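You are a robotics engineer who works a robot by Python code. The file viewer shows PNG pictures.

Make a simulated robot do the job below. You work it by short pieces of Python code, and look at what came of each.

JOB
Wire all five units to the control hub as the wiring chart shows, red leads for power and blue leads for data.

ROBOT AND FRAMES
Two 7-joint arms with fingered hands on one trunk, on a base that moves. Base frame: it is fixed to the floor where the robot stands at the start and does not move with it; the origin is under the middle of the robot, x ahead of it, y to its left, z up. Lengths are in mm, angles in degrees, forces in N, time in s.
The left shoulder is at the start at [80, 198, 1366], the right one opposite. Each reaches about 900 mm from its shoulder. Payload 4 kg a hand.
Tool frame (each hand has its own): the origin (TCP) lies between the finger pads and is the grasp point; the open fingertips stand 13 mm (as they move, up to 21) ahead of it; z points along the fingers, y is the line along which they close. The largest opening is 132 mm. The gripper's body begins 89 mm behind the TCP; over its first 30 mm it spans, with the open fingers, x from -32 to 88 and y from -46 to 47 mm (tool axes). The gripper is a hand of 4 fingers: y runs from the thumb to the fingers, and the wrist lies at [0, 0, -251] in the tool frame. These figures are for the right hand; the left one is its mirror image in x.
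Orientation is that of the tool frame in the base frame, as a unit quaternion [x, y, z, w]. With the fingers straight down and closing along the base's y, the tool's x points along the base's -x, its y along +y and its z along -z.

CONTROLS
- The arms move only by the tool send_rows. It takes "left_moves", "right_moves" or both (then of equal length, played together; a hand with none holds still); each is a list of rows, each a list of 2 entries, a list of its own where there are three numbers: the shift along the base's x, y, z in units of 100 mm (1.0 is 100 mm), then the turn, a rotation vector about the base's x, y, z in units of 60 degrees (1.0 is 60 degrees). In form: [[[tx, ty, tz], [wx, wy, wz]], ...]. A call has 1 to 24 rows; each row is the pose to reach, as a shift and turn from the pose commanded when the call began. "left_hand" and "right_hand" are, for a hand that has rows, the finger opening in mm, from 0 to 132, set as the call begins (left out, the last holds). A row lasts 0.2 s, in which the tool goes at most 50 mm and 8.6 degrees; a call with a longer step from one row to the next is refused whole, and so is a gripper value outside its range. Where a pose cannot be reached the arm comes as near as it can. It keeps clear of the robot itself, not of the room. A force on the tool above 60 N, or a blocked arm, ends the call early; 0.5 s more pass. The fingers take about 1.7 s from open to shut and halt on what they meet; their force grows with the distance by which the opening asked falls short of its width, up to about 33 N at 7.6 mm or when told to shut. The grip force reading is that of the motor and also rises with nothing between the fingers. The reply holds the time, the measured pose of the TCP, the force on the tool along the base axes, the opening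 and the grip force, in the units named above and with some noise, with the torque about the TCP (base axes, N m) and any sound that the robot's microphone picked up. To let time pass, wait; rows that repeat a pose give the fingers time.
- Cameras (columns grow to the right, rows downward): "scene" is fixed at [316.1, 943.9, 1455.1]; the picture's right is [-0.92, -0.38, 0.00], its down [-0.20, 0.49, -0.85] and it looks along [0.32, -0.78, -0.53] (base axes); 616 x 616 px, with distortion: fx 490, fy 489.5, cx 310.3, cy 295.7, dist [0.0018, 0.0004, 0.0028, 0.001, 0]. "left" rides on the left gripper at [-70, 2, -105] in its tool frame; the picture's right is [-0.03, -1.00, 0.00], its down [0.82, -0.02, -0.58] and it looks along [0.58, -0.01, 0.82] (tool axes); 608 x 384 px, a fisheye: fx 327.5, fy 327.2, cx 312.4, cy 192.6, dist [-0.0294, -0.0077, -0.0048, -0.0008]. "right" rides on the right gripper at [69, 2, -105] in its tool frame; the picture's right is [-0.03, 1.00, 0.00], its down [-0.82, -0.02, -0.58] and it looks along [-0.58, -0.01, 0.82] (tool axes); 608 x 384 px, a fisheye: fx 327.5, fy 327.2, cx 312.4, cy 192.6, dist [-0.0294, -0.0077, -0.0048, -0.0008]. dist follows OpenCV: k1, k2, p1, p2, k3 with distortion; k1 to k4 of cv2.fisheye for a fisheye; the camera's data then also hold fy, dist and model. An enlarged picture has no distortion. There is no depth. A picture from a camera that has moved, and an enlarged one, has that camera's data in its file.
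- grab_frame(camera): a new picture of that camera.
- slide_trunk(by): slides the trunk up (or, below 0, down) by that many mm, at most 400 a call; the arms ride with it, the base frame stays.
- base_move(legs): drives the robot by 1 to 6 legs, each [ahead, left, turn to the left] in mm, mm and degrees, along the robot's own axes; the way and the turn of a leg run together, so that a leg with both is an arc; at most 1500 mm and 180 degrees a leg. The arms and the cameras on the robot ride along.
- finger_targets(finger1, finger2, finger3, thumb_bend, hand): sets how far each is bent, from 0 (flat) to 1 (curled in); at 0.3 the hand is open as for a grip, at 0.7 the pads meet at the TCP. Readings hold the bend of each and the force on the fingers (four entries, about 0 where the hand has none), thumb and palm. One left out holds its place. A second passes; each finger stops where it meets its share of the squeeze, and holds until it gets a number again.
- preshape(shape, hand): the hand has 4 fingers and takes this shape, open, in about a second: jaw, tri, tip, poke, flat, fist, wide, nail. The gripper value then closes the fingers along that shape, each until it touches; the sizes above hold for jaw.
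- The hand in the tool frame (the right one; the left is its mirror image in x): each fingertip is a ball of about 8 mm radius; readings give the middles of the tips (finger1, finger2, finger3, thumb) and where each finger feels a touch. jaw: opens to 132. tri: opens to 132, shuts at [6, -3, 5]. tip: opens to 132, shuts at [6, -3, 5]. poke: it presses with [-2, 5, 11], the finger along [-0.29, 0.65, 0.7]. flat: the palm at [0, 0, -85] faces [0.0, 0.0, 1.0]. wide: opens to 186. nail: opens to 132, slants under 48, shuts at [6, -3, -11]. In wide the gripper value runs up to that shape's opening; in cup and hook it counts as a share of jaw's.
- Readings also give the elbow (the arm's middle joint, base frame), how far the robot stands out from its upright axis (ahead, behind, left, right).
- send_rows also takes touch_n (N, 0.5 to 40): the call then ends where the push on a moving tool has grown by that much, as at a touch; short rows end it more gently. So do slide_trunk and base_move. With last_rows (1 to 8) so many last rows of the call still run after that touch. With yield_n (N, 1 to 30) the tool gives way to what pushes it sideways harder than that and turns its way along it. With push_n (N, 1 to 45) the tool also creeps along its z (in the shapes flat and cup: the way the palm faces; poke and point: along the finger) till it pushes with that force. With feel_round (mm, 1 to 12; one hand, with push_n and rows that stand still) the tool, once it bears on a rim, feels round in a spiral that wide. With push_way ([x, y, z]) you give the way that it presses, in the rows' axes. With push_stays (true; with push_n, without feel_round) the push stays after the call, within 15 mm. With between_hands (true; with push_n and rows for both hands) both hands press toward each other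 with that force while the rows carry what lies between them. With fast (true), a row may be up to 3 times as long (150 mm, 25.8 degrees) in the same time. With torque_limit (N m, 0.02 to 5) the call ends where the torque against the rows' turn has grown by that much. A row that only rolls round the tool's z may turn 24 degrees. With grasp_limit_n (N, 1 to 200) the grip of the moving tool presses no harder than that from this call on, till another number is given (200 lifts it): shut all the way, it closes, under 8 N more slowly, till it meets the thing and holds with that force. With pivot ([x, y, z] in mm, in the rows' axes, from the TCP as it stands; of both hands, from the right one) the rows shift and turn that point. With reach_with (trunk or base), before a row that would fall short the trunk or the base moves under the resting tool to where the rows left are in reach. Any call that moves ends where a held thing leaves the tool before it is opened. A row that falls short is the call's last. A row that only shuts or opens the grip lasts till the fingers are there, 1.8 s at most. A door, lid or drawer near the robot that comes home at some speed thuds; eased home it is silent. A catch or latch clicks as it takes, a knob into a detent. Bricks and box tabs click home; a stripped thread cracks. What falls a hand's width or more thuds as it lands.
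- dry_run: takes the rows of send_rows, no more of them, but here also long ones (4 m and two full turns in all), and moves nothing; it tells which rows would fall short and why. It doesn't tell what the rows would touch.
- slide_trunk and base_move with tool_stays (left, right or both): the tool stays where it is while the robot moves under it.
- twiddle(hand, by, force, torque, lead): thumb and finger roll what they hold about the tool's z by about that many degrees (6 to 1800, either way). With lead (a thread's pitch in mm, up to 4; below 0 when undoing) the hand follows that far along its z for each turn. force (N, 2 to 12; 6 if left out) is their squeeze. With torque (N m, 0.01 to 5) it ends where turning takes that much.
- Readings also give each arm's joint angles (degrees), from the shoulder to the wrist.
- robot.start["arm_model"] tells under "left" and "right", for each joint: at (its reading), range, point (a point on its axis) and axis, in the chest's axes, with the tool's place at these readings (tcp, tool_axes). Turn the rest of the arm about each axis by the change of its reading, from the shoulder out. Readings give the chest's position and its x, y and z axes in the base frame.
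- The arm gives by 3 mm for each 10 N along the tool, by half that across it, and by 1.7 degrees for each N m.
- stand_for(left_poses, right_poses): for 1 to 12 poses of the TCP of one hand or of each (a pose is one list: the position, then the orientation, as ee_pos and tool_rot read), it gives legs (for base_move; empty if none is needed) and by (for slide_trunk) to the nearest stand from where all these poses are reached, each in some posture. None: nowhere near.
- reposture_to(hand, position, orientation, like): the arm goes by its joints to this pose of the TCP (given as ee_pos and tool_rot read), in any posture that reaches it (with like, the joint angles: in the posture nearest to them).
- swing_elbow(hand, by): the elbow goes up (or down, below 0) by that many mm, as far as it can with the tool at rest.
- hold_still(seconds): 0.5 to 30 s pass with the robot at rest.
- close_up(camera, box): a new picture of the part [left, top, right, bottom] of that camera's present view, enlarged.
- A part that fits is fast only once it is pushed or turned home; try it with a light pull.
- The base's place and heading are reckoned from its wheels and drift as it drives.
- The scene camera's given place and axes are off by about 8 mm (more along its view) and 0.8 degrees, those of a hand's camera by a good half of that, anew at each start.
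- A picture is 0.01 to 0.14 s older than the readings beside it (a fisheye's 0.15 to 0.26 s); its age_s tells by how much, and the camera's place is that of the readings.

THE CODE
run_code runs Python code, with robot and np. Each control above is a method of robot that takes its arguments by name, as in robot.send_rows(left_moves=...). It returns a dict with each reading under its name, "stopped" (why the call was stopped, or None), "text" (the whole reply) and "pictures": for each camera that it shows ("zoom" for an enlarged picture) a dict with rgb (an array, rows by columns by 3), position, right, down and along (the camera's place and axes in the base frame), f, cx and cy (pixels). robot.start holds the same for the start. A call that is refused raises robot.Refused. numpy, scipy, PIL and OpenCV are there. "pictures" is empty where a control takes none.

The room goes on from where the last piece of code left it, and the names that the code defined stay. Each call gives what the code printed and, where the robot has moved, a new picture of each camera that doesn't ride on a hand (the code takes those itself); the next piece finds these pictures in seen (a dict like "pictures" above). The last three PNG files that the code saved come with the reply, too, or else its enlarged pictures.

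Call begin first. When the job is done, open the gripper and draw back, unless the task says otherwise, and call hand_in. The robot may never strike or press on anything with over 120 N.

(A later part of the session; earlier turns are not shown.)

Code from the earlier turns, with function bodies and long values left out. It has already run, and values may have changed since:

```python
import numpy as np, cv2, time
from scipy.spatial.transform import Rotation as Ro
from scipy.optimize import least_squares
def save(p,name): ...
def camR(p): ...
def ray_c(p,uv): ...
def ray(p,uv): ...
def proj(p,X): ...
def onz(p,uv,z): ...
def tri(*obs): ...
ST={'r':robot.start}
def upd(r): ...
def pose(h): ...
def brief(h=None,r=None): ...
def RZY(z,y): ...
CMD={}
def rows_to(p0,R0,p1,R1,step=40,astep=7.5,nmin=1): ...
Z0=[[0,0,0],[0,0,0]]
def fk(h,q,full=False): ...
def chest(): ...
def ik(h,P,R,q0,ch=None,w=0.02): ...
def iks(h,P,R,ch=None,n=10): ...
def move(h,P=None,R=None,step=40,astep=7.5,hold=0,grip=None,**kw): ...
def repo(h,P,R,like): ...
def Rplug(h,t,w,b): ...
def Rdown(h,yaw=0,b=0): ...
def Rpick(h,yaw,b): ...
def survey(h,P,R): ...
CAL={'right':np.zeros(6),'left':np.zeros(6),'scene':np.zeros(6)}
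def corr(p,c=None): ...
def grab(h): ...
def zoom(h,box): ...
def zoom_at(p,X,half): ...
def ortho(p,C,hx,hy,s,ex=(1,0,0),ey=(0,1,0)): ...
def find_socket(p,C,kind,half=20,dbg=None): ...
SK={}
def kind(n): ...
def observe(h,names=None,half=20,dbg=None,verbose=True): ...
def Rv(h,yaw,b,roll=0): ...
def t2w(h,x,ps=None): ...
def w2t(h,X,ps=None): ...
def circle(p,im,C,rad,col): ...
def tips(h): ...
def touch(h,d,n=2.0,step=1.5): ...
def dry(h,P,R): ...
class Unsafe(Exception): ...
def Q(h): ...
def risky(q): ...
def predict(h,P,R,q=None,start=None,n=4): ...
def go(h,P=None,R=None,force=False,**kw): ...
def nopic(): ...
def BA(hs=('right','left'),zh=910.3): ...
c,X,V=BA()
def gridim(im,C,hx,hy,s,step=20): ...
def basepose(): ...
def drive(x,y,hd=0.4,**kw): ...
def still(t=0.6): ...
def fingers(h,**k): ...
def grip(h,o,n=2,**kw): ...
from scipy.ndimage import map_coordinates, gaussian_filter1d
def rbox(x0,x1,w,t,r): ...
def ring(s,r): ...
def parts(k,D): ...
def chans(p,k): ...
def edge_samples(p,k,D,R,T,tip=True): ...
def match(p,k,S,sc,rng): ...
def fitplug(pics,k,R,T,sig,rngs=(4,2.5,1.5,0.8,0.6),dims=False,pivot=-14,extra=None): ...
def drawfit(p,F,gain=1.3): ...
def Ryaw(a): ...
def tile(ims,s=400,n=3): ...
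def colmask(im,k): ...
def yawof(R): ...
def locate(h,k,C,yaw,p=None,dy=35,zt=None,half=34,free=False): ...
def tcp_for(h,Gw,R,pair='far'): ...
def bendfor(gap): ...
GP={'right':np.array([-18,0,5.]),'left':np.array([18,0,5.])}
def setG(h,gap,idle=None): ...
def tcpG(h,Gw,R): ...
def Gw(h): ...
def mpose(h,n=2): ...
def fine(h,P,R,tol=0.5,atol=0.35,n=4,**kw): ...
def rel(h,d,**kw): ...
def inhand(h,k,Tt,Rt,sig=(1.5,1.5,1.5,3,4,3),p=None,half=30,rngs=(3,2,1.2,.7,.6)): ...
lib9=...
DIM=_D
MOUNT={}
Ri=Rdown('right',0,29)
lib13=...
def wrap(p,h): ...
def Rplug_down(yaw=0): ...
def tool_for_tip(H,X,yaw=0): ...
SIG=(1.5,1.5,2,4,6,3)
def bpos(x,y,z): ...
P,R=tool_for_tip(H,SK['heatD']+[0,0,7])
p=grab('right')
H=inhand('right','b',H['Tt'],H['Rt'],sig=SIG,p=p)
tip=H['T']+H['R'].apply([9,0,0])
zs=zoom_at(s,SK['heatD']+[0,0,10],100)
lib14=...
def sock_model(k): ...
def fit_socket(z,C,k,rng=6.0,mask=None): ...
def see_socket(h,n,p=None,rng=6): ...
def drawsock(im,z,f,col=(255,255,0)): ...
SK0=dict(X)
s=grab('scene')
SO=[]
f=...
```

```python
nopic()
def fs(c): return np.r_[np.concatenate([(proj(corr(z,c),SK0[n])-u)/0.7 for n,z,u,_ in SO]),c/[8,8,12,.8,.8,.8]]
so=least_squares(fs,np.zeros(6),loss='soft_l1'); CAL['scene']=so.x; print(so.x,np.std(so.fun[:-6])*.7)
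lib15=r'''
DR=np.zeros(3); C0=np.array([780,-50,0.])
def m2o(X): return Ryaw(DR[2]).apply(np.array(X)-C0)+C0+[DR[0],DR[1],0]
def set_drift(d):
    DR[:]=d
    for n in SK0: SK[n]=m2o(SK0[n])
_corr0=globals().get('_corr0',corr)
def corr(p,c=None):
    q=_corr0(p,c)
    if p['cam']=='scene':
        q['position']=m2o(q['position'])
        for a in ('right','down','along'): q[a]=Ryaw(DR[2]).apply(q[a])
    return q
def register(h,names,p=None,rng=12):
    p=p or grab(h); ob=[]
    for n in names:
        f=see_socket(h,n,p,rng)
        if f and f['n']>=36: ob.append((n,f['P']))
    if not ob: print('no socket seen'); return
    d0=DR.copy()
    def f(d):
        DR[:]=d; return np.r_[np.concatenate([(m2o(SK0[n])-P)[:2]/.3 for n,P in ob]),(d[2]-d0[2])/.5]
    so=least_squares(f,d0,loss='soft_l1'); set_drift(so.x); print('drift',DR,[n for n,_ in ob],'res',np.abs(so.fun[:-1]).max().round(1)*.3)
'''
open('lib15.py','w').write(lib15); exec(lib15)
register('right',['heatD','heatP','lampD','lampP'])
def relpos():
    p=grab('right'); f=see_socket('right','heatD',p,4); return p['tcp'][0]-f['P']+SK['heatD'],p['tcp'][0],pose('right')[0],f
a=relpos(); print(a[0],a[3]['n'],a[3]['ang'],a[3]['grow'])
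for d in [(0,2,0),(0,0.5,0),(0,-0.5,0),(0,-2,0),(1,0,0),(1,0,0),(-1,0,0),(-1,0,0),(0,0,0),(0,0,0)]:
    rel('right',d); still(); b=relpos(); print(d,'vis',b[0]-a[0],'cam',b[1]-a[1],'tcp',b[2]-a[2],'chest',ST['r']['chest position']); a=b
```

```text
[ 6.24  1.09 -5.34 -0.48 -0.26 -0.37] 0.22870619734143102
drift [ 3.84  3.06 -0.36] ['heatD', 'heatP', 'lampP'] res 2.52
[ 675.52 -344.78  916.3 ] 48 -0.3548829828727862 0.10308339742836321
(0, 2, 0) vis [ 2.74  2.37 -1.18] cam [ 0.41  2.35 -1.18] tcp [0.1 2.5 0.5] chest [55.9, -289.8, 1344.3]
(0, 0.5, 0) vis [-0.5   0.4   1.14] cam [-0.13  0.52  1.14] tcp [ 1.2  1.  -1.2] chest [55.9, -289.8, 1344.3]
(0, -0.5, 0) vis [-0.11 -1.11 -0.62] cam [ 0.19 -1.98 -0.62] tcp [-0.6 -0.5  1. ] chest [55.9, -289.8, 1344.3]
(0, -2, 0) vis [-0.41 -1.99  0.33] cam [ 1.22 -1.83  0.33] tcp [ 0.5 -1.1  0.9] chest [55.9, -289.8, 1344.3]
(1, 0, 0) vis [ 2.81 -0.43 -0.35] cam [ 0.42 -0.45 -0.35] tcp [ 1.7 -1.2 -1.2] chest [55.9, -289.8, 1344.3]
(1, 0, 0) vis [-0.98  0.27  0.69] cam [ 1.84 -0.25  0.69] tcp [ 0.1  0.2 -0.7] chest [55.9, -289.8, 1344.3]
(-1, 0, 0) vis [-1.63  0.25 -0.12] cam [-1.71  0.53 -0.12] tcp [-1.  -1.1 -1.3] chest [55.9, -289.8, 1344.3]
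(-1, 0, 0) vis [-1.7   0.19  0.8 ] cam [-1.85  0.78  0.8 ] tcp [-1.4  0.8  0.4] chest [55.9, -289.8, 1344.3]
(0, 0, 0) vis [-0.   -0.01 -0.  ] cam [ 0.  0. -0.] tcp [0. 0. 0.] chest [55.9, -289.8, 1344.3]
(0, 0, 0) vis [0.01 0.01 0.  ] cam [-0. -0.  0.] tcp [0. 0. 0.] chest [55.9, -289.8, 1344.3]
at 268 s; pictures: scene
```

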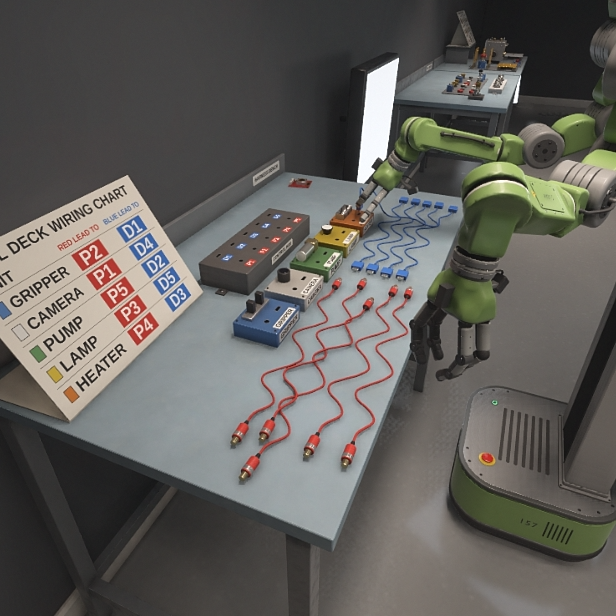

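```python
nopic()
lib9=lib9.replace("x=np.zeros(6+(len(D) if dims else 0))","x=np.zeros(6+(len(D) if dims else 1))")
lib9=lib9.replace("tip=rng<1.0 and k=='r')","tip=rng<1.0 and (k=='r' or p['cam']=='scene'))")
lib9=lib9.replace("S,sc=edge_samples(p,k,D2,R2,T2,","S,sc=edge_samples(p,k,D2,R2,T2-x[6]*p.get('slide',0),")
lib9=lib9.replace("+T2)-u)*n)","+T2-x[6]*p.get('slide',0))-u)*n)")
lib9=lib9.replace("def drawfit(p,F,gain=1.3):","def drawfit(p,F,gain=1.2):").replace("F['R'],F['T'])[0]:","F['R'],F['T']-F['x'][6]*p.get('slide',0))[0]:")
open('lib9.py','w').write(lib9); _D=DIM; exec(lib9); DIM=_D
lib16=r'''
def tiplen(k): return DIM['b'][4] if k=='b' else DIM['r'][5]
def anchor(z,f,S):
    """shift the picture so that the seen socket falls on S"""
    d=f['P']-f['z']['position']; d/=np.linalg.norm(d); e=S-f['P']; q=dict(z); q['position']=z['position']+e; return q,d
def measure(h,n,H,scene=True,show=True):
    still(0.5); p=grab(h); S=SK[n]; k=H['k']
    H=inhand(h,k,H['Tt'],H['Rt'],sig=SIGS[k],p=p)
    f=see_socket(h,n,p,5)
    if not f or f['n']<20: print('socket not seen',f and f['n']); save(H['p'],'a.png'); return None
    z,d=anchor(H['p'],f,S); z['slide']=d; T=H['T']+S-f['P']; pics=[z]; L=tiplen(k)
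    own=T+H['R'].apply([L,0,0])-S; fs=None
    if scene:
        s=grab('scene'); zs=zoom_at(s,S+[0,0,18],100); fs=fit_socket(zs,S,kind(n),4)
        if fs and fs['n']>=18: pics.append(anchor(zs,fs,S)[0])
        else: print('scene: socket hidden',fs and fs['n'])
    F=fitplug(pics,k,H['R'],T,[3,3,3,2 if k=='b' else .01,3,2],rngs=(2.5,1.5,.9,.7),pivot=-19) if len(pics)>1 else dict(H,T=T,x=np.zeros(7))
    tip=F['T']+F['R'].apply([L,0,0])-S; Rg=Rplug_down(DR[2])
    if k=='b': w=(F['R']*Rg.inv()).as_rotvec(degrees=True)
    else: w=np.degrees(np.cross([0,0,-1],F['R'].apply([1,0,0])))
    print('tip',tip.round(2),'own only',own.round(2),'tilt',w.round(1),'sock',f['n'],round(f['ang']-DR[2],1),fs and fs['n'],'edges',[len(m) for m in F['M']],F['n'],'slide',F['x'][6].round(1))
    if k=='b' and f['n']>=40: w[2]-=0.5*(f['ang']-DR[2])
    ims=[drawsock(drawfit(q,F),q,dict(P=S+(0 if q['cam']=='scene' else -F['x'][6]*d),k=kind(n))) for q in pics]
    if len(ims)>1: ims[1]=ims[1][130:480,130:480]
    if show: save(tile(ims,420),'a.png')
    H=dict(H); H['Rt']=p['tcp'][1].inv()*F['R']
    return dict(tip=tip,w=w,H=H,own=own,both=len(pics)>1,F=F)
def correct(h,m,height,rot=True):
    p0,R0=CMD.get(h) or pose(h); H=m['H']; tt=H['Tt']+H['Rt'].apply([tiplen(H['k']),0,0])
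    R1=Ro.from_rotvec(-m['w'] if rot else np.zeros(3),degrees=True)*R0
    return go(h,p0+R0.apply(tt)-R1.apply(tt)-m['tip']+[0,0,height],R1,step=10)
SIGS={'b':(1.5,1.5,2,4,6,3),'r':(1.5,1.5,2,.01,6,4)}
'''
open('lib16.py','w').write(lib16); exec(lib16)
f=see_socket('right','heatD'); print(f['P']-SK['heatD'])
m=measure('right','heatD',H)
```

```text
[ 0.23 -0.66  0.  ]
inhand G@ [-18.9  -0.5   2.8] b 33.2 side -0.2 dx [-0.1 -0.   0.2 -0.  -0.1 -0.   0. ] fit 100 100 0.03
tip [-0.7  -1.86  7.12] own only [-2.84 -1.74  8.06] tilt [-0.5  1.3 -1. ] sock 48 0.5 39 edges [101, 96] 192 slide 1.6
at 268 s; pictures: scene, a.png
```

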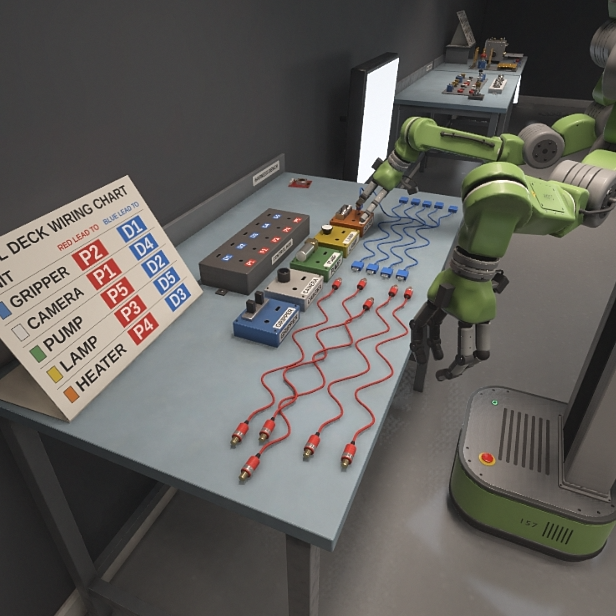

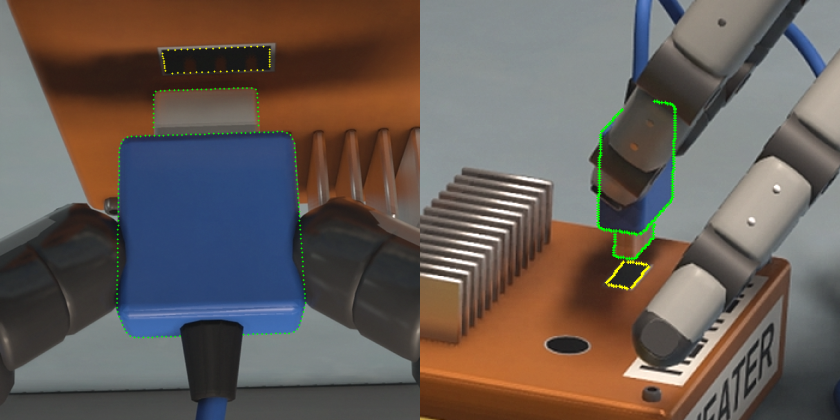

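```python
nopic()
for i in range(4):
    correct('right',m,5,rot=np.abs(m['w']).max()>0.7); m=measure('right','heatD',m['H'])
    if np.abs(m['tip'][:2]).max()<0.25: break
def push(h,d,n,step=0.7):
    z0=pose(h)[0][2]; r=touch(h,d,n=n,step=step); F0=r[h+'_wrist_force']; st=bool(r['stopped']); snd=[l for l in r['text'].split('\n') if 'sound' in l or 'click' in l]
    r=still(0.5); print('push',np.round(d,1),'dz',round(pose(h)[0][2]-z0,1),'stopped',st,'F',r[h+'_mean force'],'T',r[h+'_wrist_torque'],'ff',r[h+'_finger forces'][:4],snd); return st
push('right',(-m['tip'][0],-m['tip'][1],-m['tip'][2]-4),2.5)
def look(h,n,H):
    p=grab(h); H=inhand(h,H['k'],H['Tt'],H['Rt'],sig=SIGS[H['k']],p=p); s=grab('scene'); zs=zoom_at(s,SK[n]+[0,0,18],100)
    save(tile([H['p']['rgb'],zs['rgb'][130:480,130:480]],420),'a.png'); print('shoulder above top',(H['T']-SK[n]).round(1)); return H
H=look('right','heatD',m['H'])
```

```text
inhand G@ [-18.9  -0.5   2.8] b 33.4 side -0.2 dx [ 0.   0.1 -0.6 -0.5 -2.  -0.2  0. ] fit 100 100 0.03
tip [-1.08 -0.27  4.95] own only [-1.26 -0.27  4.55] tilt [ 0.1 -0.2  0.7] sock 48 0.2 34 edges [102, 101] 203 slide -0.9
inhand G@ [-18.9  -0.5   2.8] b 33.6 side -0.2 dx [ 0.   0.  -0.8 -0.  -2.7 -0.1  0. ] fit 99 100 0.02
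tip [0.51 0.24 5.82] own only [1.2  0.29 4.88] tilt [-0.1 -0.2  0.5] sock 48 0.4 35 edges [100, 99] 198 slide -2.0
inhand G@ [-18.9  -0.5   2.8] b 33.6 side -0.1 dx [ 0.   0.1 -0.9 -0.4 -2.6 -0.2  0. ] fit 100 100 0.02
tip [-0.26  0.51  4.97] own only [-3.52  0.59  6.34] tilt [ 0.1 -0.3  0.6] sock 48 0.2 31 edges [100, 99] 199 slide 2.5
inhand G@ [-18.9  -0.5   2.8] b 33.6 side -0.1 dx [ 0.   0.  -0.8 -0.2 -2.5 -0.1  0. ] fit 100 100 0.02
tip [-0.28  0.49  5.01] own only [-3.44  0.57  6.34] tilt [ 0.1 -0.3  0.6] sock 48 0.2 31 edges [100, 100] 200 slide 2.5
push [ 0.3 -0.5 -9. ] dz -6.2 stopped True F [-0.85, -0.73, 0.29] T [-0.01, -0.04, 0.03] ff [0.0, 9.9, 10.6, 0.0] []
inhand G@ [-18.9  -0.5   2.7] b 34.2 side -0.9 dx [-0.   0.  -0.7 -0.3 -3.1  0.6  0. ] fit 97 97 0.02
shoulder above top [ 0.8 -0.8  8.3]
at 276 s; pictures: scene, a.png
```

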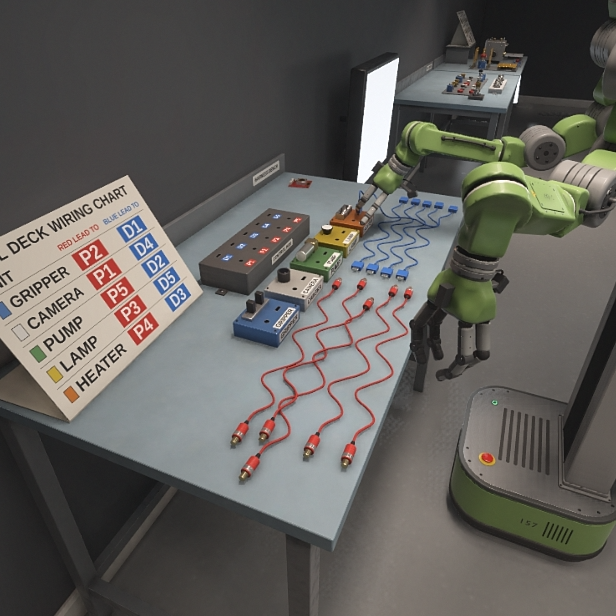

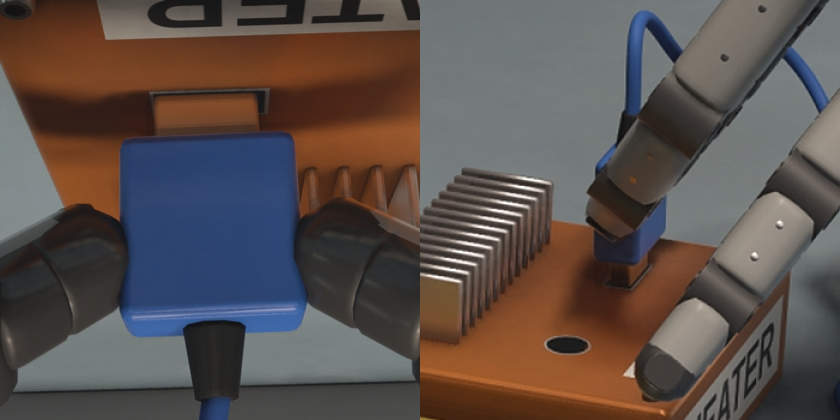

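```python
nopic()
rel('right',(0,0.8,2.5)); m=measure('right','heatD',H)
if m: push('right',(0,0,-7),3)
H=look('right','heatD',H)
```

```text
inhand G@ [-18.9  -0.4   2.7] b 33.3 side -0.4 dx [ 0.  -0.1 -0.   0.4  0.9 -0.5  0. ] fit 97 97 0.02
tip [1.31 0.09 1.27] own only [0.63 0.11 1.2 ] tilt [-0.1 -0.1  0.4] sock 32 0.3 23 edges [97, 104] 199 slide -0.3
push [ 0  0 -7] dz -3.2 stopped True F [-0.12, 0.98, 0.68] T [0.02, -0.04, 0.05] ff [0.0, 11.0, 10.4, 0.0] []
inhand G@ [-18.7  -0.4   2.6] b 34.7 side 0.2 dx [-0.1 -0.1  0.1  0.1 -0.4 -1.1  0. ] fit 97 97 0.02
shoulder above top [-0.4 -0.1  7.5]
at 280 s; pictures: scene, a.png
```

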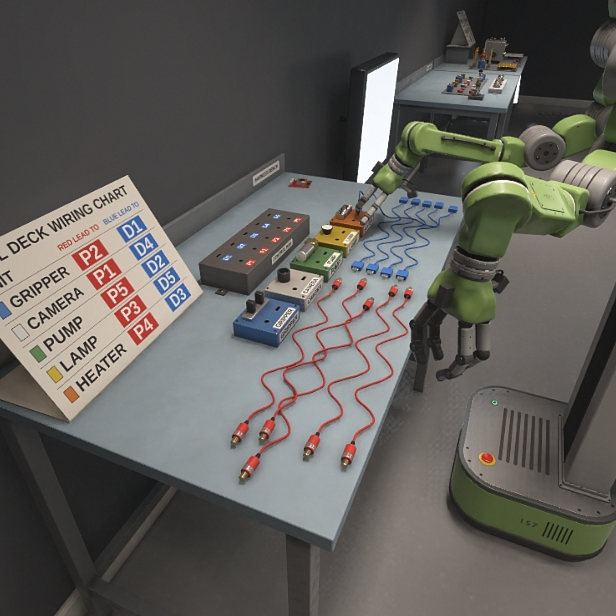

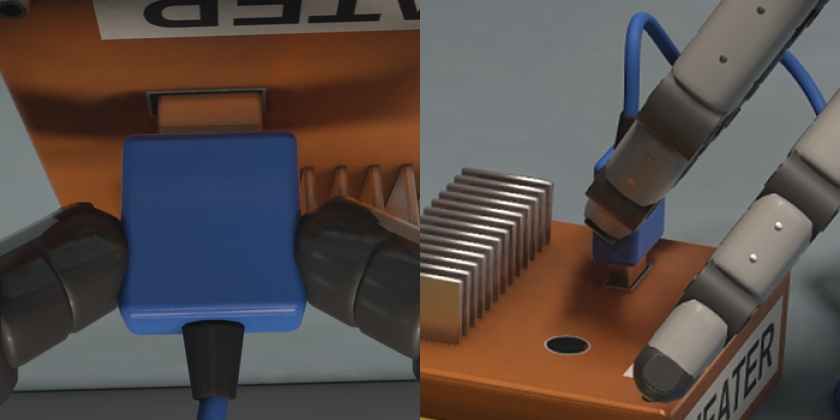

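```python
nopic()
m=measure('right','heatD',H)
rel('right',(-m['tip'][0],-m['tip'][1],1.2)); m=measure('right','heatD',H)
z0=pose('right')[0]
r=upd(robot.send_rows(right_moves=[Z0]*6,push_n=4,push_way=[0,0,-1])); CMD.pop('right',None); print(r['stopped'],pose('right')[0]-z0,r['right_wrist_force'],[l for l in r['text'].split('\n') if not l.startswith(('left','right_','chest','trunk','robot x','stands'))])
H=look('right','heatD',H)
```

```text
inhand G@ [-18.8  -0.5   2.7] b 34.8 side 0.3 dx [ 0.1  0.  -0.1 -0.2 -0.2 -0.1  0. ] fit 98 98 0.02
tip [ 0.16  0.42 -1.62] own only [-0.67  0.51 -1.54] tilt [0.5 1.6 0.6] sock 27 0.4 26 edges [96, 110] 200 slide -0.0
inhand G@ [-18.9  -0.5   2.8] b 34.0 side 0.1 dx [ 0.1  0.1 -0.2 -0.1  0.6  0.1  0. ] fit 97 97 0.02
tip [ 0.06 -0.27 -0.41] own only [-2.58 -0.22  0.6 ] tilt [0.3 0.6 0.7] sock 30 0.4 27 edges [99, 110] 204 slide 1.9
None [ 0.4  1.6 -3.4] [0.3, 0.2, 3.5] ['time: 282.5', "right joints allow a turn about the tool's z of: [220.0, -120.0]", 'stops so far: 2']
inhand G@ [-18.5  -0.5   2.7] b 34.2 side 0.2 dx [-0.3  0.1 -0.  -0.2  0.4  0.1  0. ] fit 97 97 0.02
shoulder above top [ 0.5 -1.2  6.1]
at 283 s; pictures: scene, a.png
```

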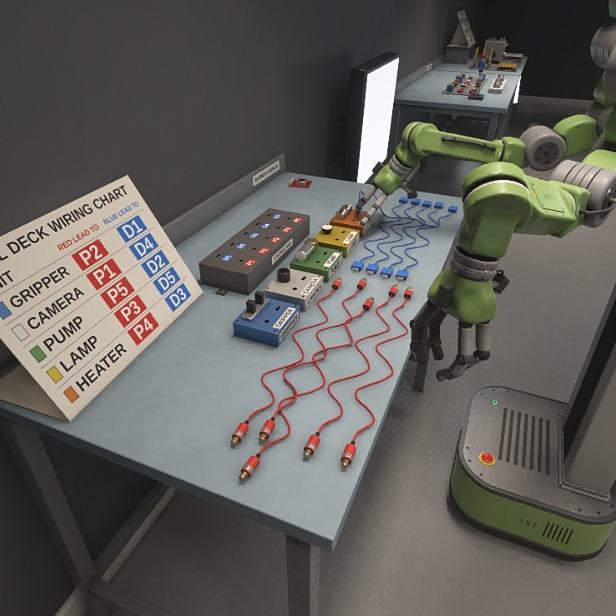

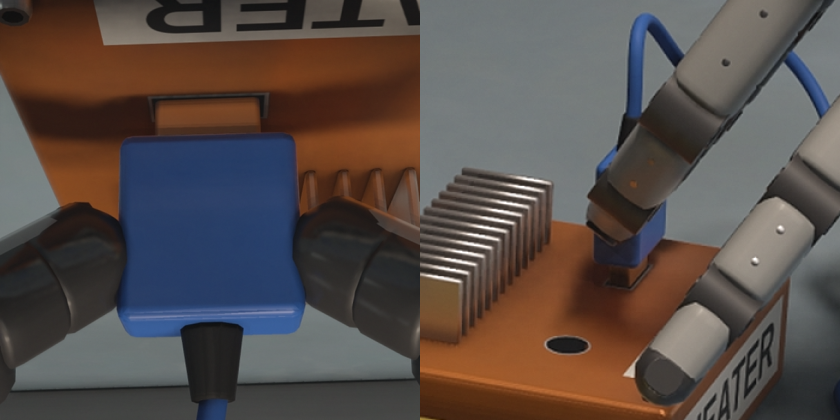

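```python
nopic()
def press(h,n,rows=6,**kw):
    z0=pose(h)[0]
    r=upd(robot.send_rows(**{h+'_moves':[Z0]*rows},push_n=n,push_way=[0,0,-1],**kw)); CMD.pop(h,None)
    print('press',n,r['stopped'],(pose(h)[0]-z0).round(1),r[h+'_wrist_force'],r[h+'_finger forces'][:4],[l for l in r['text'].split('\n') if not l.startswith(('left','right','chest','trunk','robot x','stands','time','stops so'))]); return r
m=measure('right','heatD',H)
press('right',7); m=measure('right','heatD',m['H'])
```

```text
inhand G@ [-18.5  -0.5   2.6] b 34.2 side 0.1 dx [-0.  -0.   0.1 -0.1  0.1  0.   0. ] fit 97 97 0.02
tip [ 0.21 -0.2  -2.1 ] own only [ 0.92 -0.1  -2.85] tilt [0.4 0.6 0.5] sock 32 0.0 26 edges [97, 110] 198 slide -1.8
press 7 None [ 1.2 -1.5 -0.7] [-0.1, -0.5, 5.7] [0.1, 11.1, 11.5, 0.0] []
inhand G@ [-18.1  -0.5   2.4] b 35.9 side -0.6 dx [-0.3  0.1 -0.6 -0.4 -3.9  0.4  0. ] fit 95 95 0.02
tip [ 0.22  0.02 -3.25] own only [-1.02  0.07 -2.95] tilt [-0.1  2.3  0.5] sock 32 0.2 25 edges [97, 104] 197 slide 0.3
at 285 s; pictures: scene, a.png
```

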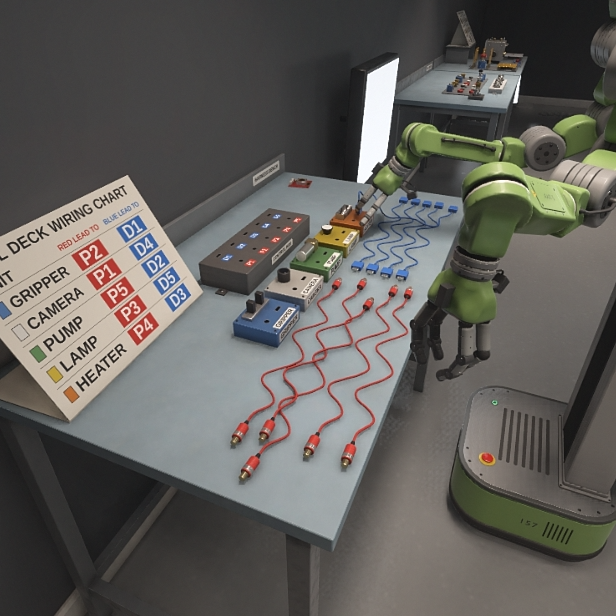

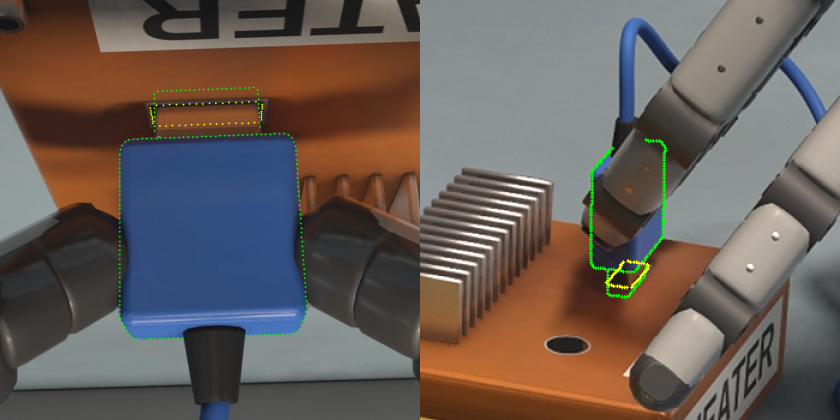

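```python
nopic()
r=upd(robot.send_rows(right_moves=[[[-0.008,0,0],[0,0,0]]]*8,push_n=10,push_way=[0,0,-1])); CMD.pop('right',None); print(r['right_wrist_force'],[l for l in r['text'].split('\n') if not l.startswith(('left','right','chest','trunk','robot x','stands','time','stops so'))])
m=measure('right','heatD',m['H'])
if not m: H=look('right','heatD',H)
```

```text
[-1.1, -0.8, 9.4] []
inhand G@ [-17.6  -0.5   2.3] b 34.1 side -0.5 dx [-0.6  0.1 -0.5 -0.2 -0.1 -0.1  0. ] fit 98 98 0.03
tip [ 0.22  0.05 -4.43] own only [-1.07  0.07 -4.11] tilt [0.  0.5 0.5] sock 32 0.4 25 edges [97, 105] 196 slide 0.5
at 287 s; pictures: scene, a.png
```

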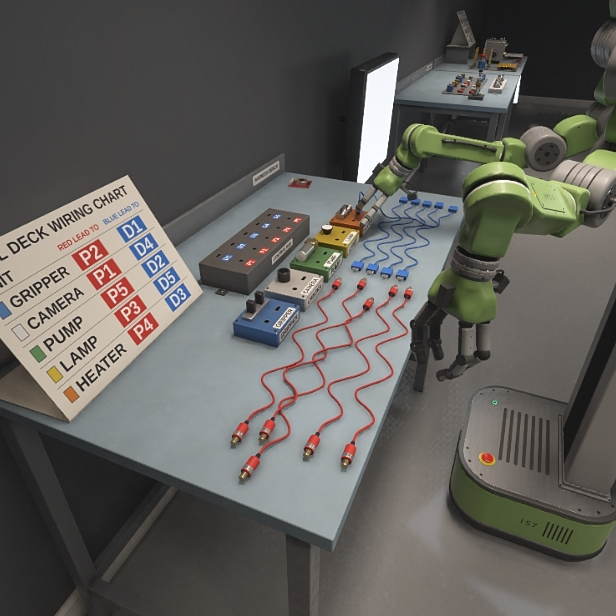

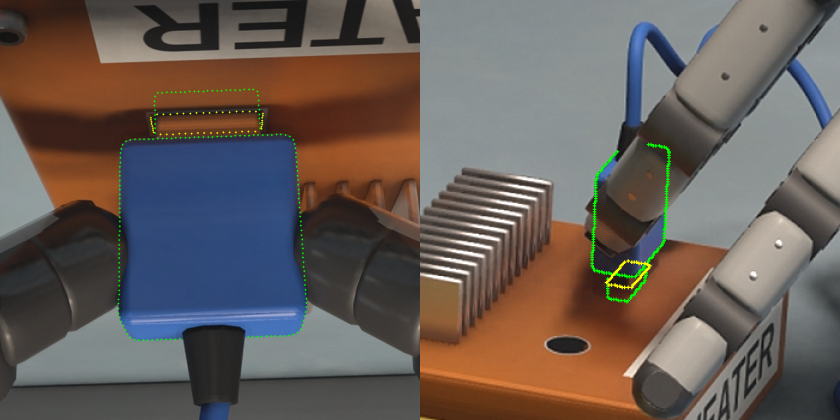

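```python
nopic()
press('right',14,8); m2=measure('right','heatD',m['H'])
if not m2: H=look('right','heatD',H)
else: m=m2
```

```text
press 14 None [-0.7 -0.6 -4.5] [-2.2, -1.4, 11.9] [0.0, 12.6, 12.9, 0.0] ['heard: snap']
inhand G@ [-16.8  -0.6  -0.2] b 27.2 side -0.6 dx [-0.8  0.1  2.3  0.6  5.2  0.1  0. ] fit 95 101 0.08
socket not seen None
inhand G@ [-16.7  -0.6  -0.3] b 27.3 side -0.6 dx [-1.7  0.1  3.3  1.2  6.9  0.8  0. ] fit 93 99 0.07
shoulder above top [-1.  -2.1  0.4]
at 290 s; pictures: scene, a.png
```

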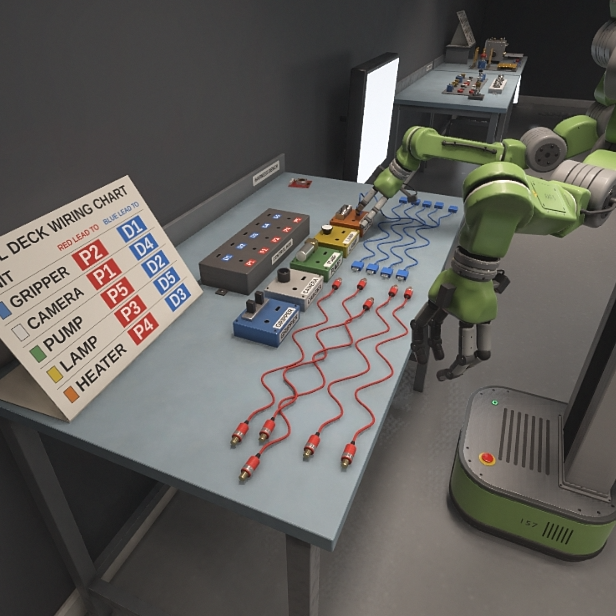

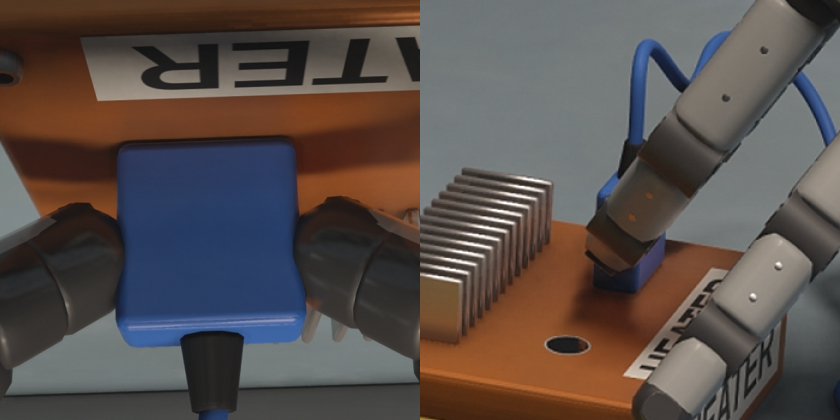

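```python
nopic()
def tug(h,n=2.0):
    z0=pose(h)[0]
    r=upd(robot.send_rows(**{h+'_moves':[Z0]*7},push_n=n,push_way=[0,0,1])); CMD.pop(h,None)
    print('tug',r['stopped'],(pose(h)[0]-z0).round(1),r[h+'_wrist_force'],[l for l in r['text'].split('\n') if 'heard' in l]); return r
for i in range(8):
    r=still(0.5); F=r['right_mean force']; print(F,pose('right')[0])
    if F[2]<-2: break
    rel('right',(0,0,float(np.clip((F[2]+2.5)*0.25,0.6,2))))
H=look('right','heatD',H)
setG('right',44); r=still(); print(r['right_mean force'])
save(grab('right'),'b.png'); save(zoom('scene',[300,130,460,290]),'c.png')
```

```text
[-2.28, -0.05, 11.91] [ 677.1 -343.7  897.7]
[-1.58, -0.34, 8.92] [ 677.  -343.7  898. ]
[-0.7, 0.47, 7.38] [ 677.7 -343.7  897.4]
OFF [ 0.5  0.  -6.1] 0.47217437686553687 []
Traceback (most recent call last):
  File "code45", line 10, in <module>
    rel('right',(0,0,float(np.clip((F[2]+2.5)*0.25,0.6,2))))
    ~~~^^^^^^^^^^^^^^^^^^^^^^^^^^^^^^^^^^^^^^^^^^^^^^^^^^^^^
Unsafe: stopped/off None[-18.8  -9.   60.2  47.4  13.2 -81.1 -46.7]
at 292 s; pictures: scene
```

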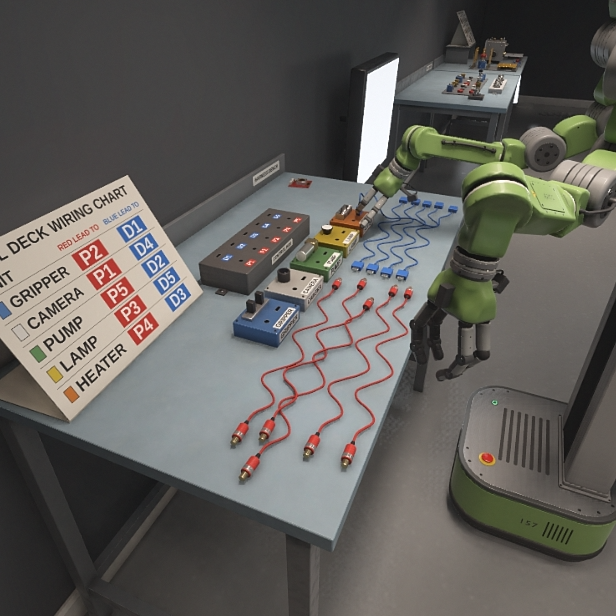

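```python
nopic()
def raw(h,d,n=1,hold=0,**kw):
    d=np.array(d,float); rows=[[(d*(i+1)/n/100).tolist(),[0,0,0]] for i in range(n)]; rows+=[rows[-1]]*hold
    r=upd(robot.send_rows(**{h+'_moves':rows},**kw)); CMD.pop(h,None)
    s=[l for l in r['text'].split('\n') if 'heard' in l]
    if s or r['stopped']: print(s,r['stopped'])
    return r
def ease(h,pull=1.8):
    out=[]
    for i in range(10):
        r=still(0.5); F=r[h+'_mean force']; out.append((F[2],pose(h)[0][2]))
        if F[2]<-pull: break
        raw(h,(0,0,float(np.clip((F[2]+pull+.7)*0.4,0.8,3))))
    print('ease',[(a,float(b)) for a,b in out])
ease('right')
H=look('right','heatD',H)
setG('right',44); r=still(); print(r['right_mean force'])
save(grab('right'),'b.png'); save(zoom('scene',[300,130,460,290]),'c.png')
```

```text
ease [(5.39, 897.7), (2.56, 898.4), (-1.44, 898.6), (-4.81, 898.3)]
inhand G@ [-18.9  -0.   -0.2] b 27.6 side -0.1 dx [ 2.1 -0.6 -0.1 -0.7 -0.3 -0.5  0. ] fit 83 103 0.04
shoulder above top [-2.  -1.1  0.1]
[-0.54, 0.13, -0.18]
at 297 s; pictures: scene, a.png, b.png, c.png
```

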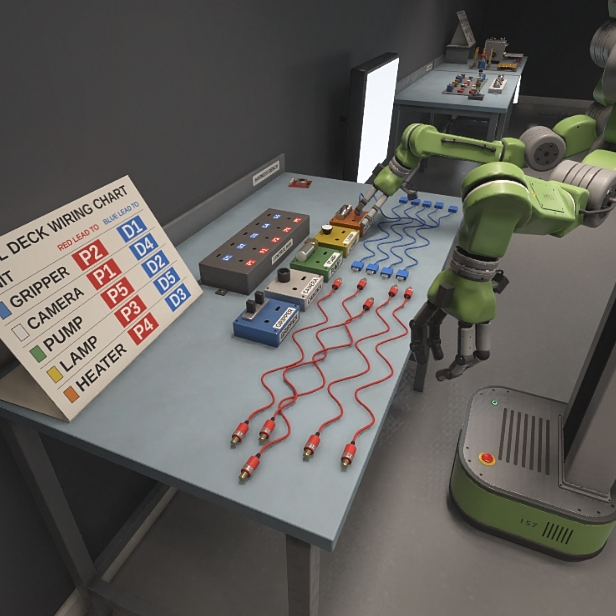

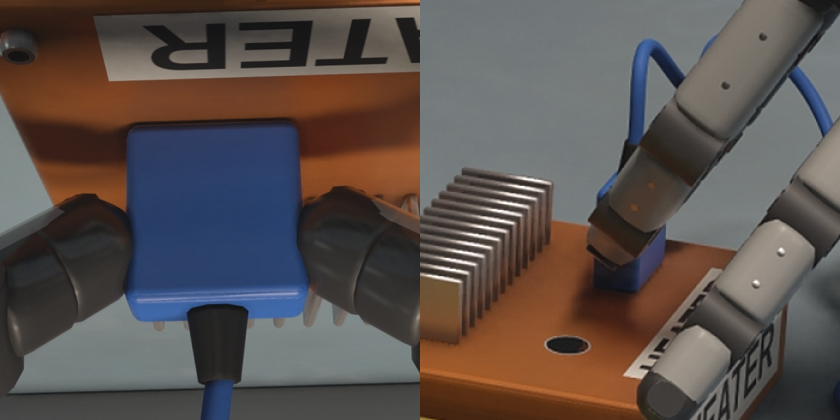

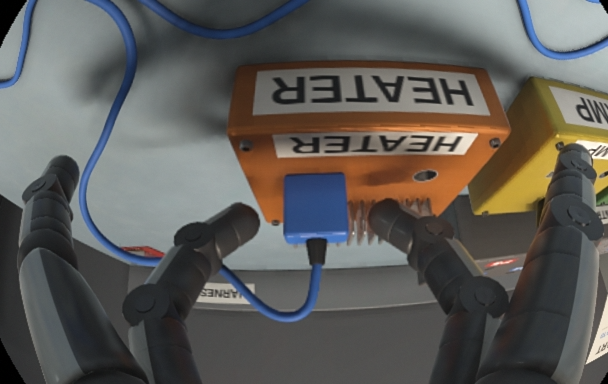

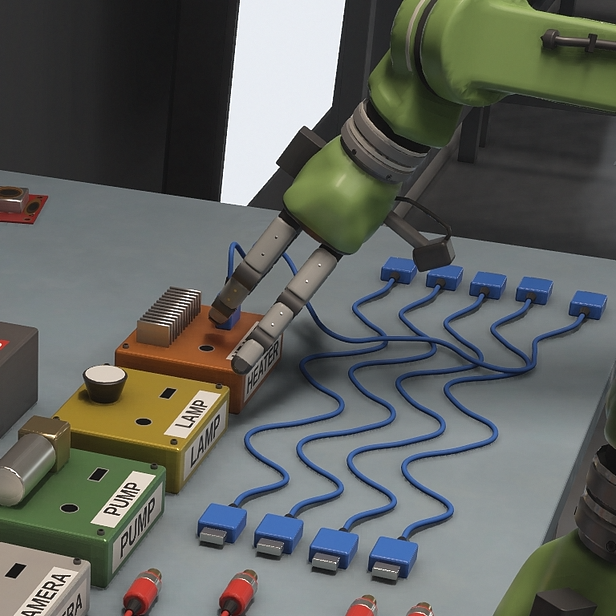

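```python
nopic()
CMD.pop('right',None); rel('right',(-35,0,35),step=12); rel('right',(-30,0,60),step=25); r=still(); print(r['right_mean force'])
save(grab('right'),'a.png')
Rd=Rdown('right',0,22)
for q,e in predict('right',(490,-590,930),Rd): print(q.round(),round(e))
```

```text
[0.22, -0.43, 0.14]
[ -14.  -37.   81.   70.   26. -103.  -45.] 0
[  -3.  -45.   80.   76.   31. -103.  -55.] 0
[   9.  -49.   79.   80.   36. -104.  -65.] 0
[  22.  -50.   77.   81.   41. -106.  -77.] 0
at 301 s; pictures: scene, a.png
```

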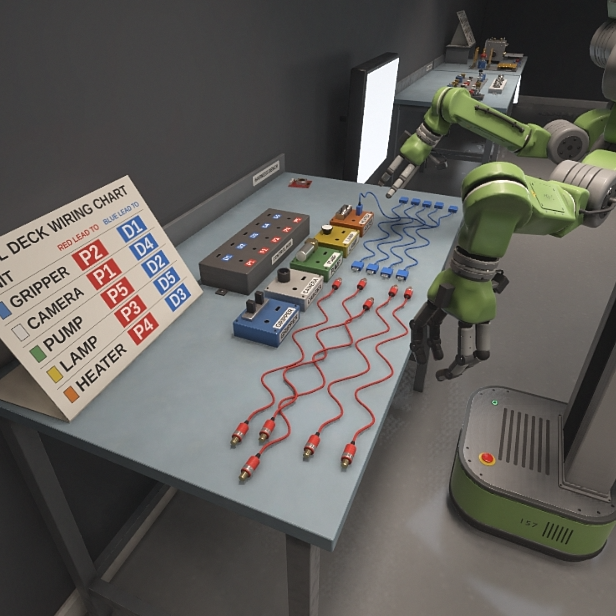

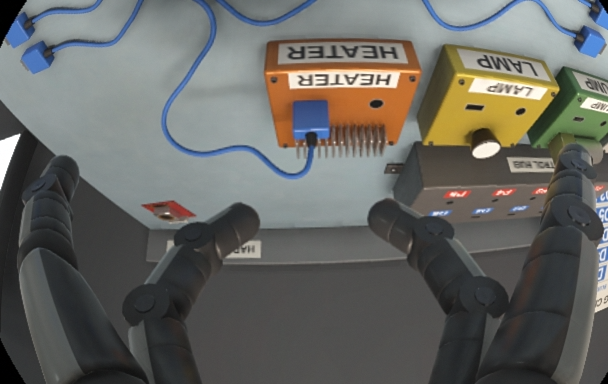

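```python
nopic()
upd(robot.preshape(shape='jaw',hand='right')); CMD.pop('right',None)
go('right',(560,-340,990),Rd,grip=60)
drive(45,-500)
go('right',tcp_for('right',(478,-590,925),Rd,'near'),Rd); still(); brief('right')
p=grab('right'); save(p,'a.png')
F1=locate('right','b',(452,-590),-90,p); F2=locate('right','b',(502,-595),-90,p)
```

```text
base [41.4, -500.7, 0.8] None
right t 306.3 pos [494.5, -589.3, 934.9] z [0.375, 0.0, -0.927] y [-0.002, 1.0, -0.0] F [-0.6, 0.2, -0.5] T [0.0, 0.03, 0.0] open 59.9 gf 0.0 ff [0.1, 0.1, 0.0, 0.0, 0.1, 0.0] J [-20.4, -49.5, 81.7, 75.0, 25.2, -104.6, -37.0] stop None
Traceback (most recent call last):
  File "code48", line 8, in <module>
    F1=locate('right','b',(452,-590),-90,p); F2=locate('right','b',(502,-595),-90,p)
TypeError: 'NoneType' object is not subscriptable
at 306 s; pictures: scene, a.png
```

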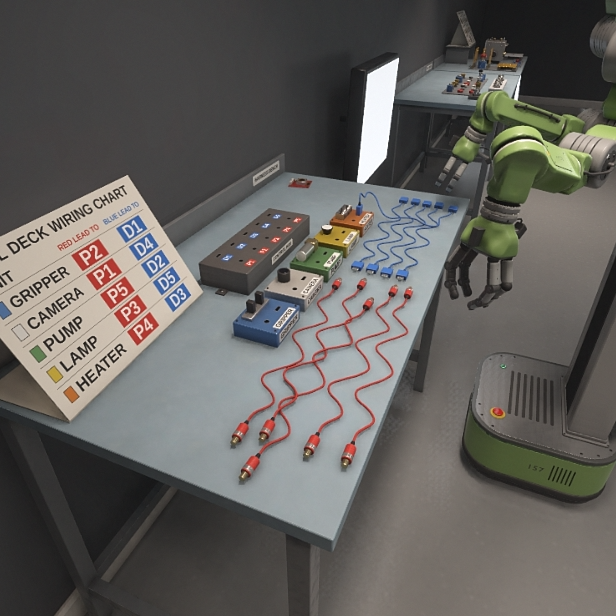

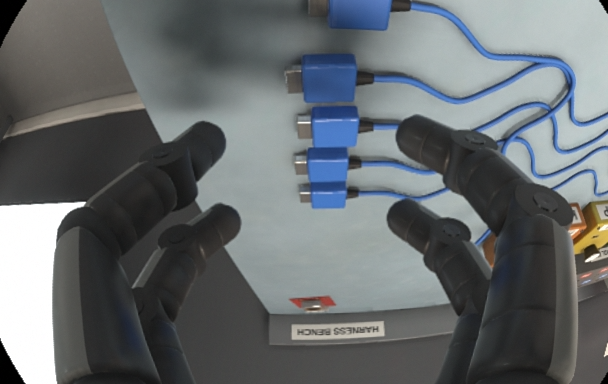

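```python
nopic()
drive(-10,-505)
Rd=Rdown('right',0,20)
go('right',tcp_for('right',(455,-585,905),Rd,'near'),Rd); still(); brief('right')
p=grab('right'); save(p,'a.png')
print(onz(p,(330,192),856))
F1=locate('right','b',(457,-578),-90,p); F2=locate('right','b',(505,-592),-90,p)
```

```text
base [-7.3, -503.1, 0.8] None
right t 309.8 pos [471.7, -583.8, 914.0] z [0.337, 0.002, -0.941] y [-0.0, 1.0, 0.002] F [0.4, 0.5, 0.5] T [-0.02, -0.01, -0.02] open 59.8 gf 0.0 ff [0.1, 0.0, 0.0, 0.0, 0.0, 0.1] J [-19.6, -39.4, 79.2, 64.8, 26.0, -103.8, -37.8] stop None
[ 553.62 -574.18  856.  ]
plug b C [ 456.3 -567.1  856.5] yaw -91.6 fit 147 147 0.06 score 0.87
plug b C [ 502.9 -580.7  856.5] yaw -90.1 fit 102 122 0.04 score 0.74
at 310 s; pictures: scene, a.png
```

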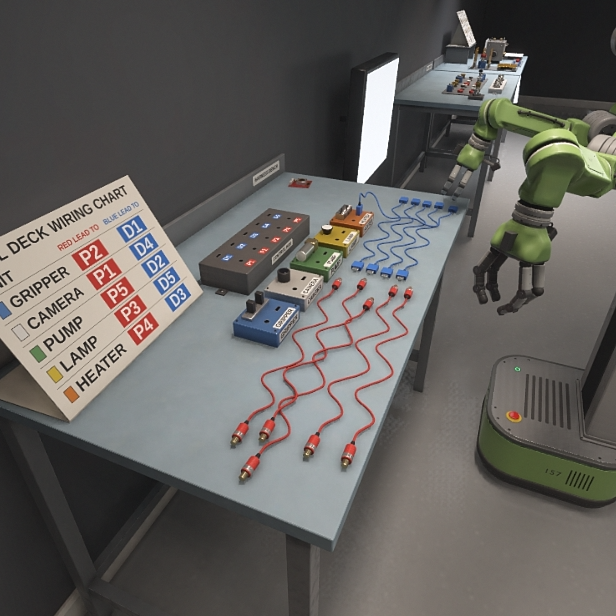

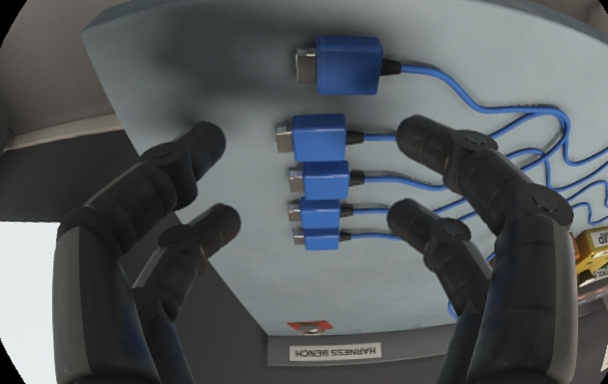

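```python
nopic()
print('edge',onz(p,(200,2),850),onz(p,(120,14),850),onz(p,(480,5),850))
lib17=r'''
def sync(h): CMD[h]=mpose(h,1)
def slide(h,F,gap,dist,yaw=0,b=22,zc=862,along=0):
    """push plug F toward the hand's camera side by dist, fingertips entering the gap behind it"""
    u=np.array([np.cos(np.radians(yaw)),np.sin(np.radians(yaw)),0]); R=Rdown(h,yaw,b); w=13 if F['k']=='b' else 8.4
    g=F['C']+u*(w+min(gap/2,10))+F['R'].apply([along,0,0])
    sync(h); go(h,tcp_for(h,[g[0],g[1],900],R,'near'),R,grip=3); still(1.0)
    go(h,tcp_for(h,[g[0],g[1],876],R,'near'),R); still(0.5)
    r=touch(h,(0,0,zc-876),n=1.5,step=1); st=bool(r['stopped']); z=tips(h)[[0,3],2].mean()
    if st: raw(h,(0,0,0.6))
    d=dist+(max(min(gap/2,10)-8,0) if not st else 0)-(2 if not st else 0)
    r=touch(h,-u*d,n=5,step=2); print('slide: stopped down',st,'z',z.round(1),'stopped across',bool(r['stopped']),r[h+'_wrist_force'])
    raw(h,u*2+[0,0,8],n=2); sync(h); rel(h,np.array([0,0,40])-u*8,grip=60); still(1.0)
def approach(h,k,C,yaw,b=30,gap=None,via=None):
    R=Rpick(h,yaw,b); t=np.array([np.cos(np.radians(yaw)),np.sin(np.radians(yaw)),0])
    go(h,tcpG(h,np.r_[np.array(C[:2])-5*t[:2],915],R),R); setG(h,gap or (35 if k=='b' else 27),0.0); sync(h)
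    p=grab(h); F=locate(h,k,C,yaw,p); save(np.hstack([p['rgb'],cv2.resize(drawfit(F['p'],F),(384,384))]),'a.png'); return F
def pick(h,F,b=30,back=19,zlow=None):
    k=F['k']; R=Rpick(h,F['yaw'],b); G=F['T']+F['R'].apply([-back,0,0])
    go(h,tcpG(h,[G[0],G[1],873],R),R,step=15); still(0.5)
    p=grab(h); F=locate(h,k,F['C'],F['yaw'],p,dy=10); G=F['T']+F['R'].apply([-back,0,0]); e=G-t2w(h,GP[h],p['tcp'])
    R1=Rpick(h,F['yaw'],b)*p['tcp'][1].inv()*CMD[h][1]; P1=CMD[h][0]+CMD[h][1].apply(GP[h])+[e[0],e[1],-3]-R1.apply(GP[h]); go(h,P1,R1); print('corr',e.round(1))
    z=np.mean([t2w(h,GP[h],p['tcp'])[2]-3,mpose(h,1)[0][2]+R.apply(GP[h])[2]])
    r=touch(h,(0,0,(zlow or 858.3)-z),n=1.8,step=0.8); st=bool(r['stopped'])
    if st: raw(h,(0,0,0.5))
    still(0.5); p=grab(h); F=locate(h,k,F['C'],F['yaw'],p,dy=5,free=True); Tt,Rt=w2t(h,F['T'],p['tcp']),p['tcp'][1].inv()*F['R']; g=Rt.inv().apply(GP[h]-Tt)
    print('touched',st,'Gz',Gw(h)[2].round(1),'G in plug',g.round(1),ST['r'][h+'_finger forces'][:4])
    if abs(g[0]+back)>3.5 or abs(g[1])>3 or g[2]>4.6: save(p,'a.png'); raise Unsafe('grip point off')
    r=fingers(h,finger2=0.85,finger3=0.85); r=still(0.8); print('forces',r[h+'_finger forces'][:4],r[h+'_fingertips'][1:3])
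    H=inhand(h,k,Tt,Rt,sig=SIGS[k]); sync(h); rel(h,(0,0,35),step=12); still(0.5); p=grab(h); H=inhand(h,k,H['Tt'],H['Rt'],sig=SIGS[k],p=p)
    save(np.hstack([p['rgb'],cv2.resize(drawfit(H['p'],H),(384,384))]),'a.png'); return H
'''
open('lib17.py','w').write(lib17); exec(lib17)
GP['right']=np.array([-18,-0.5,5.])
slide('right',F1,20,15)
F1=locate('right','b',F1['C']-[15,0,0],-90)
Rp=Rpick('right',F1['yaw'],30)
for q,e in predict('right',tcpG('right',np.r_[F1['C'][:2],915],Rp),Rp): print(q.round(),round(e))
```

```text
edge [ 421.48 -629.13  850.  ] [ 417.63 -669.19  850.  ] [ 421.71 -507.6   850.  ]
slide: stopped down False z 864.5 stopped across False [0.2, 0.1, 0.7]
plug b C [ 440.2 -566.   856.5] yaw -98.8 fit 113 131 0.07 score 0.86
[ -24.  -30.   82.   54.   30. -117.  -39.] 0
[ -25.  -20.   81.   42.   34. -130.  -42.] 0
[ -28.   -9.   78.   30.   37. -141.  -44.] 0
[ -31.    1.   73.   19.   40. -150.  -46.] 0
[ -34.   11.   66.   10.   40. -157.  -49.] 0
[ -37.   19.   57.    5.   38. -161.  -55.] 7
[ -40.   26.   43.    5.   31. -161.  -65.] 22
at 323 s; pictures: scene
```

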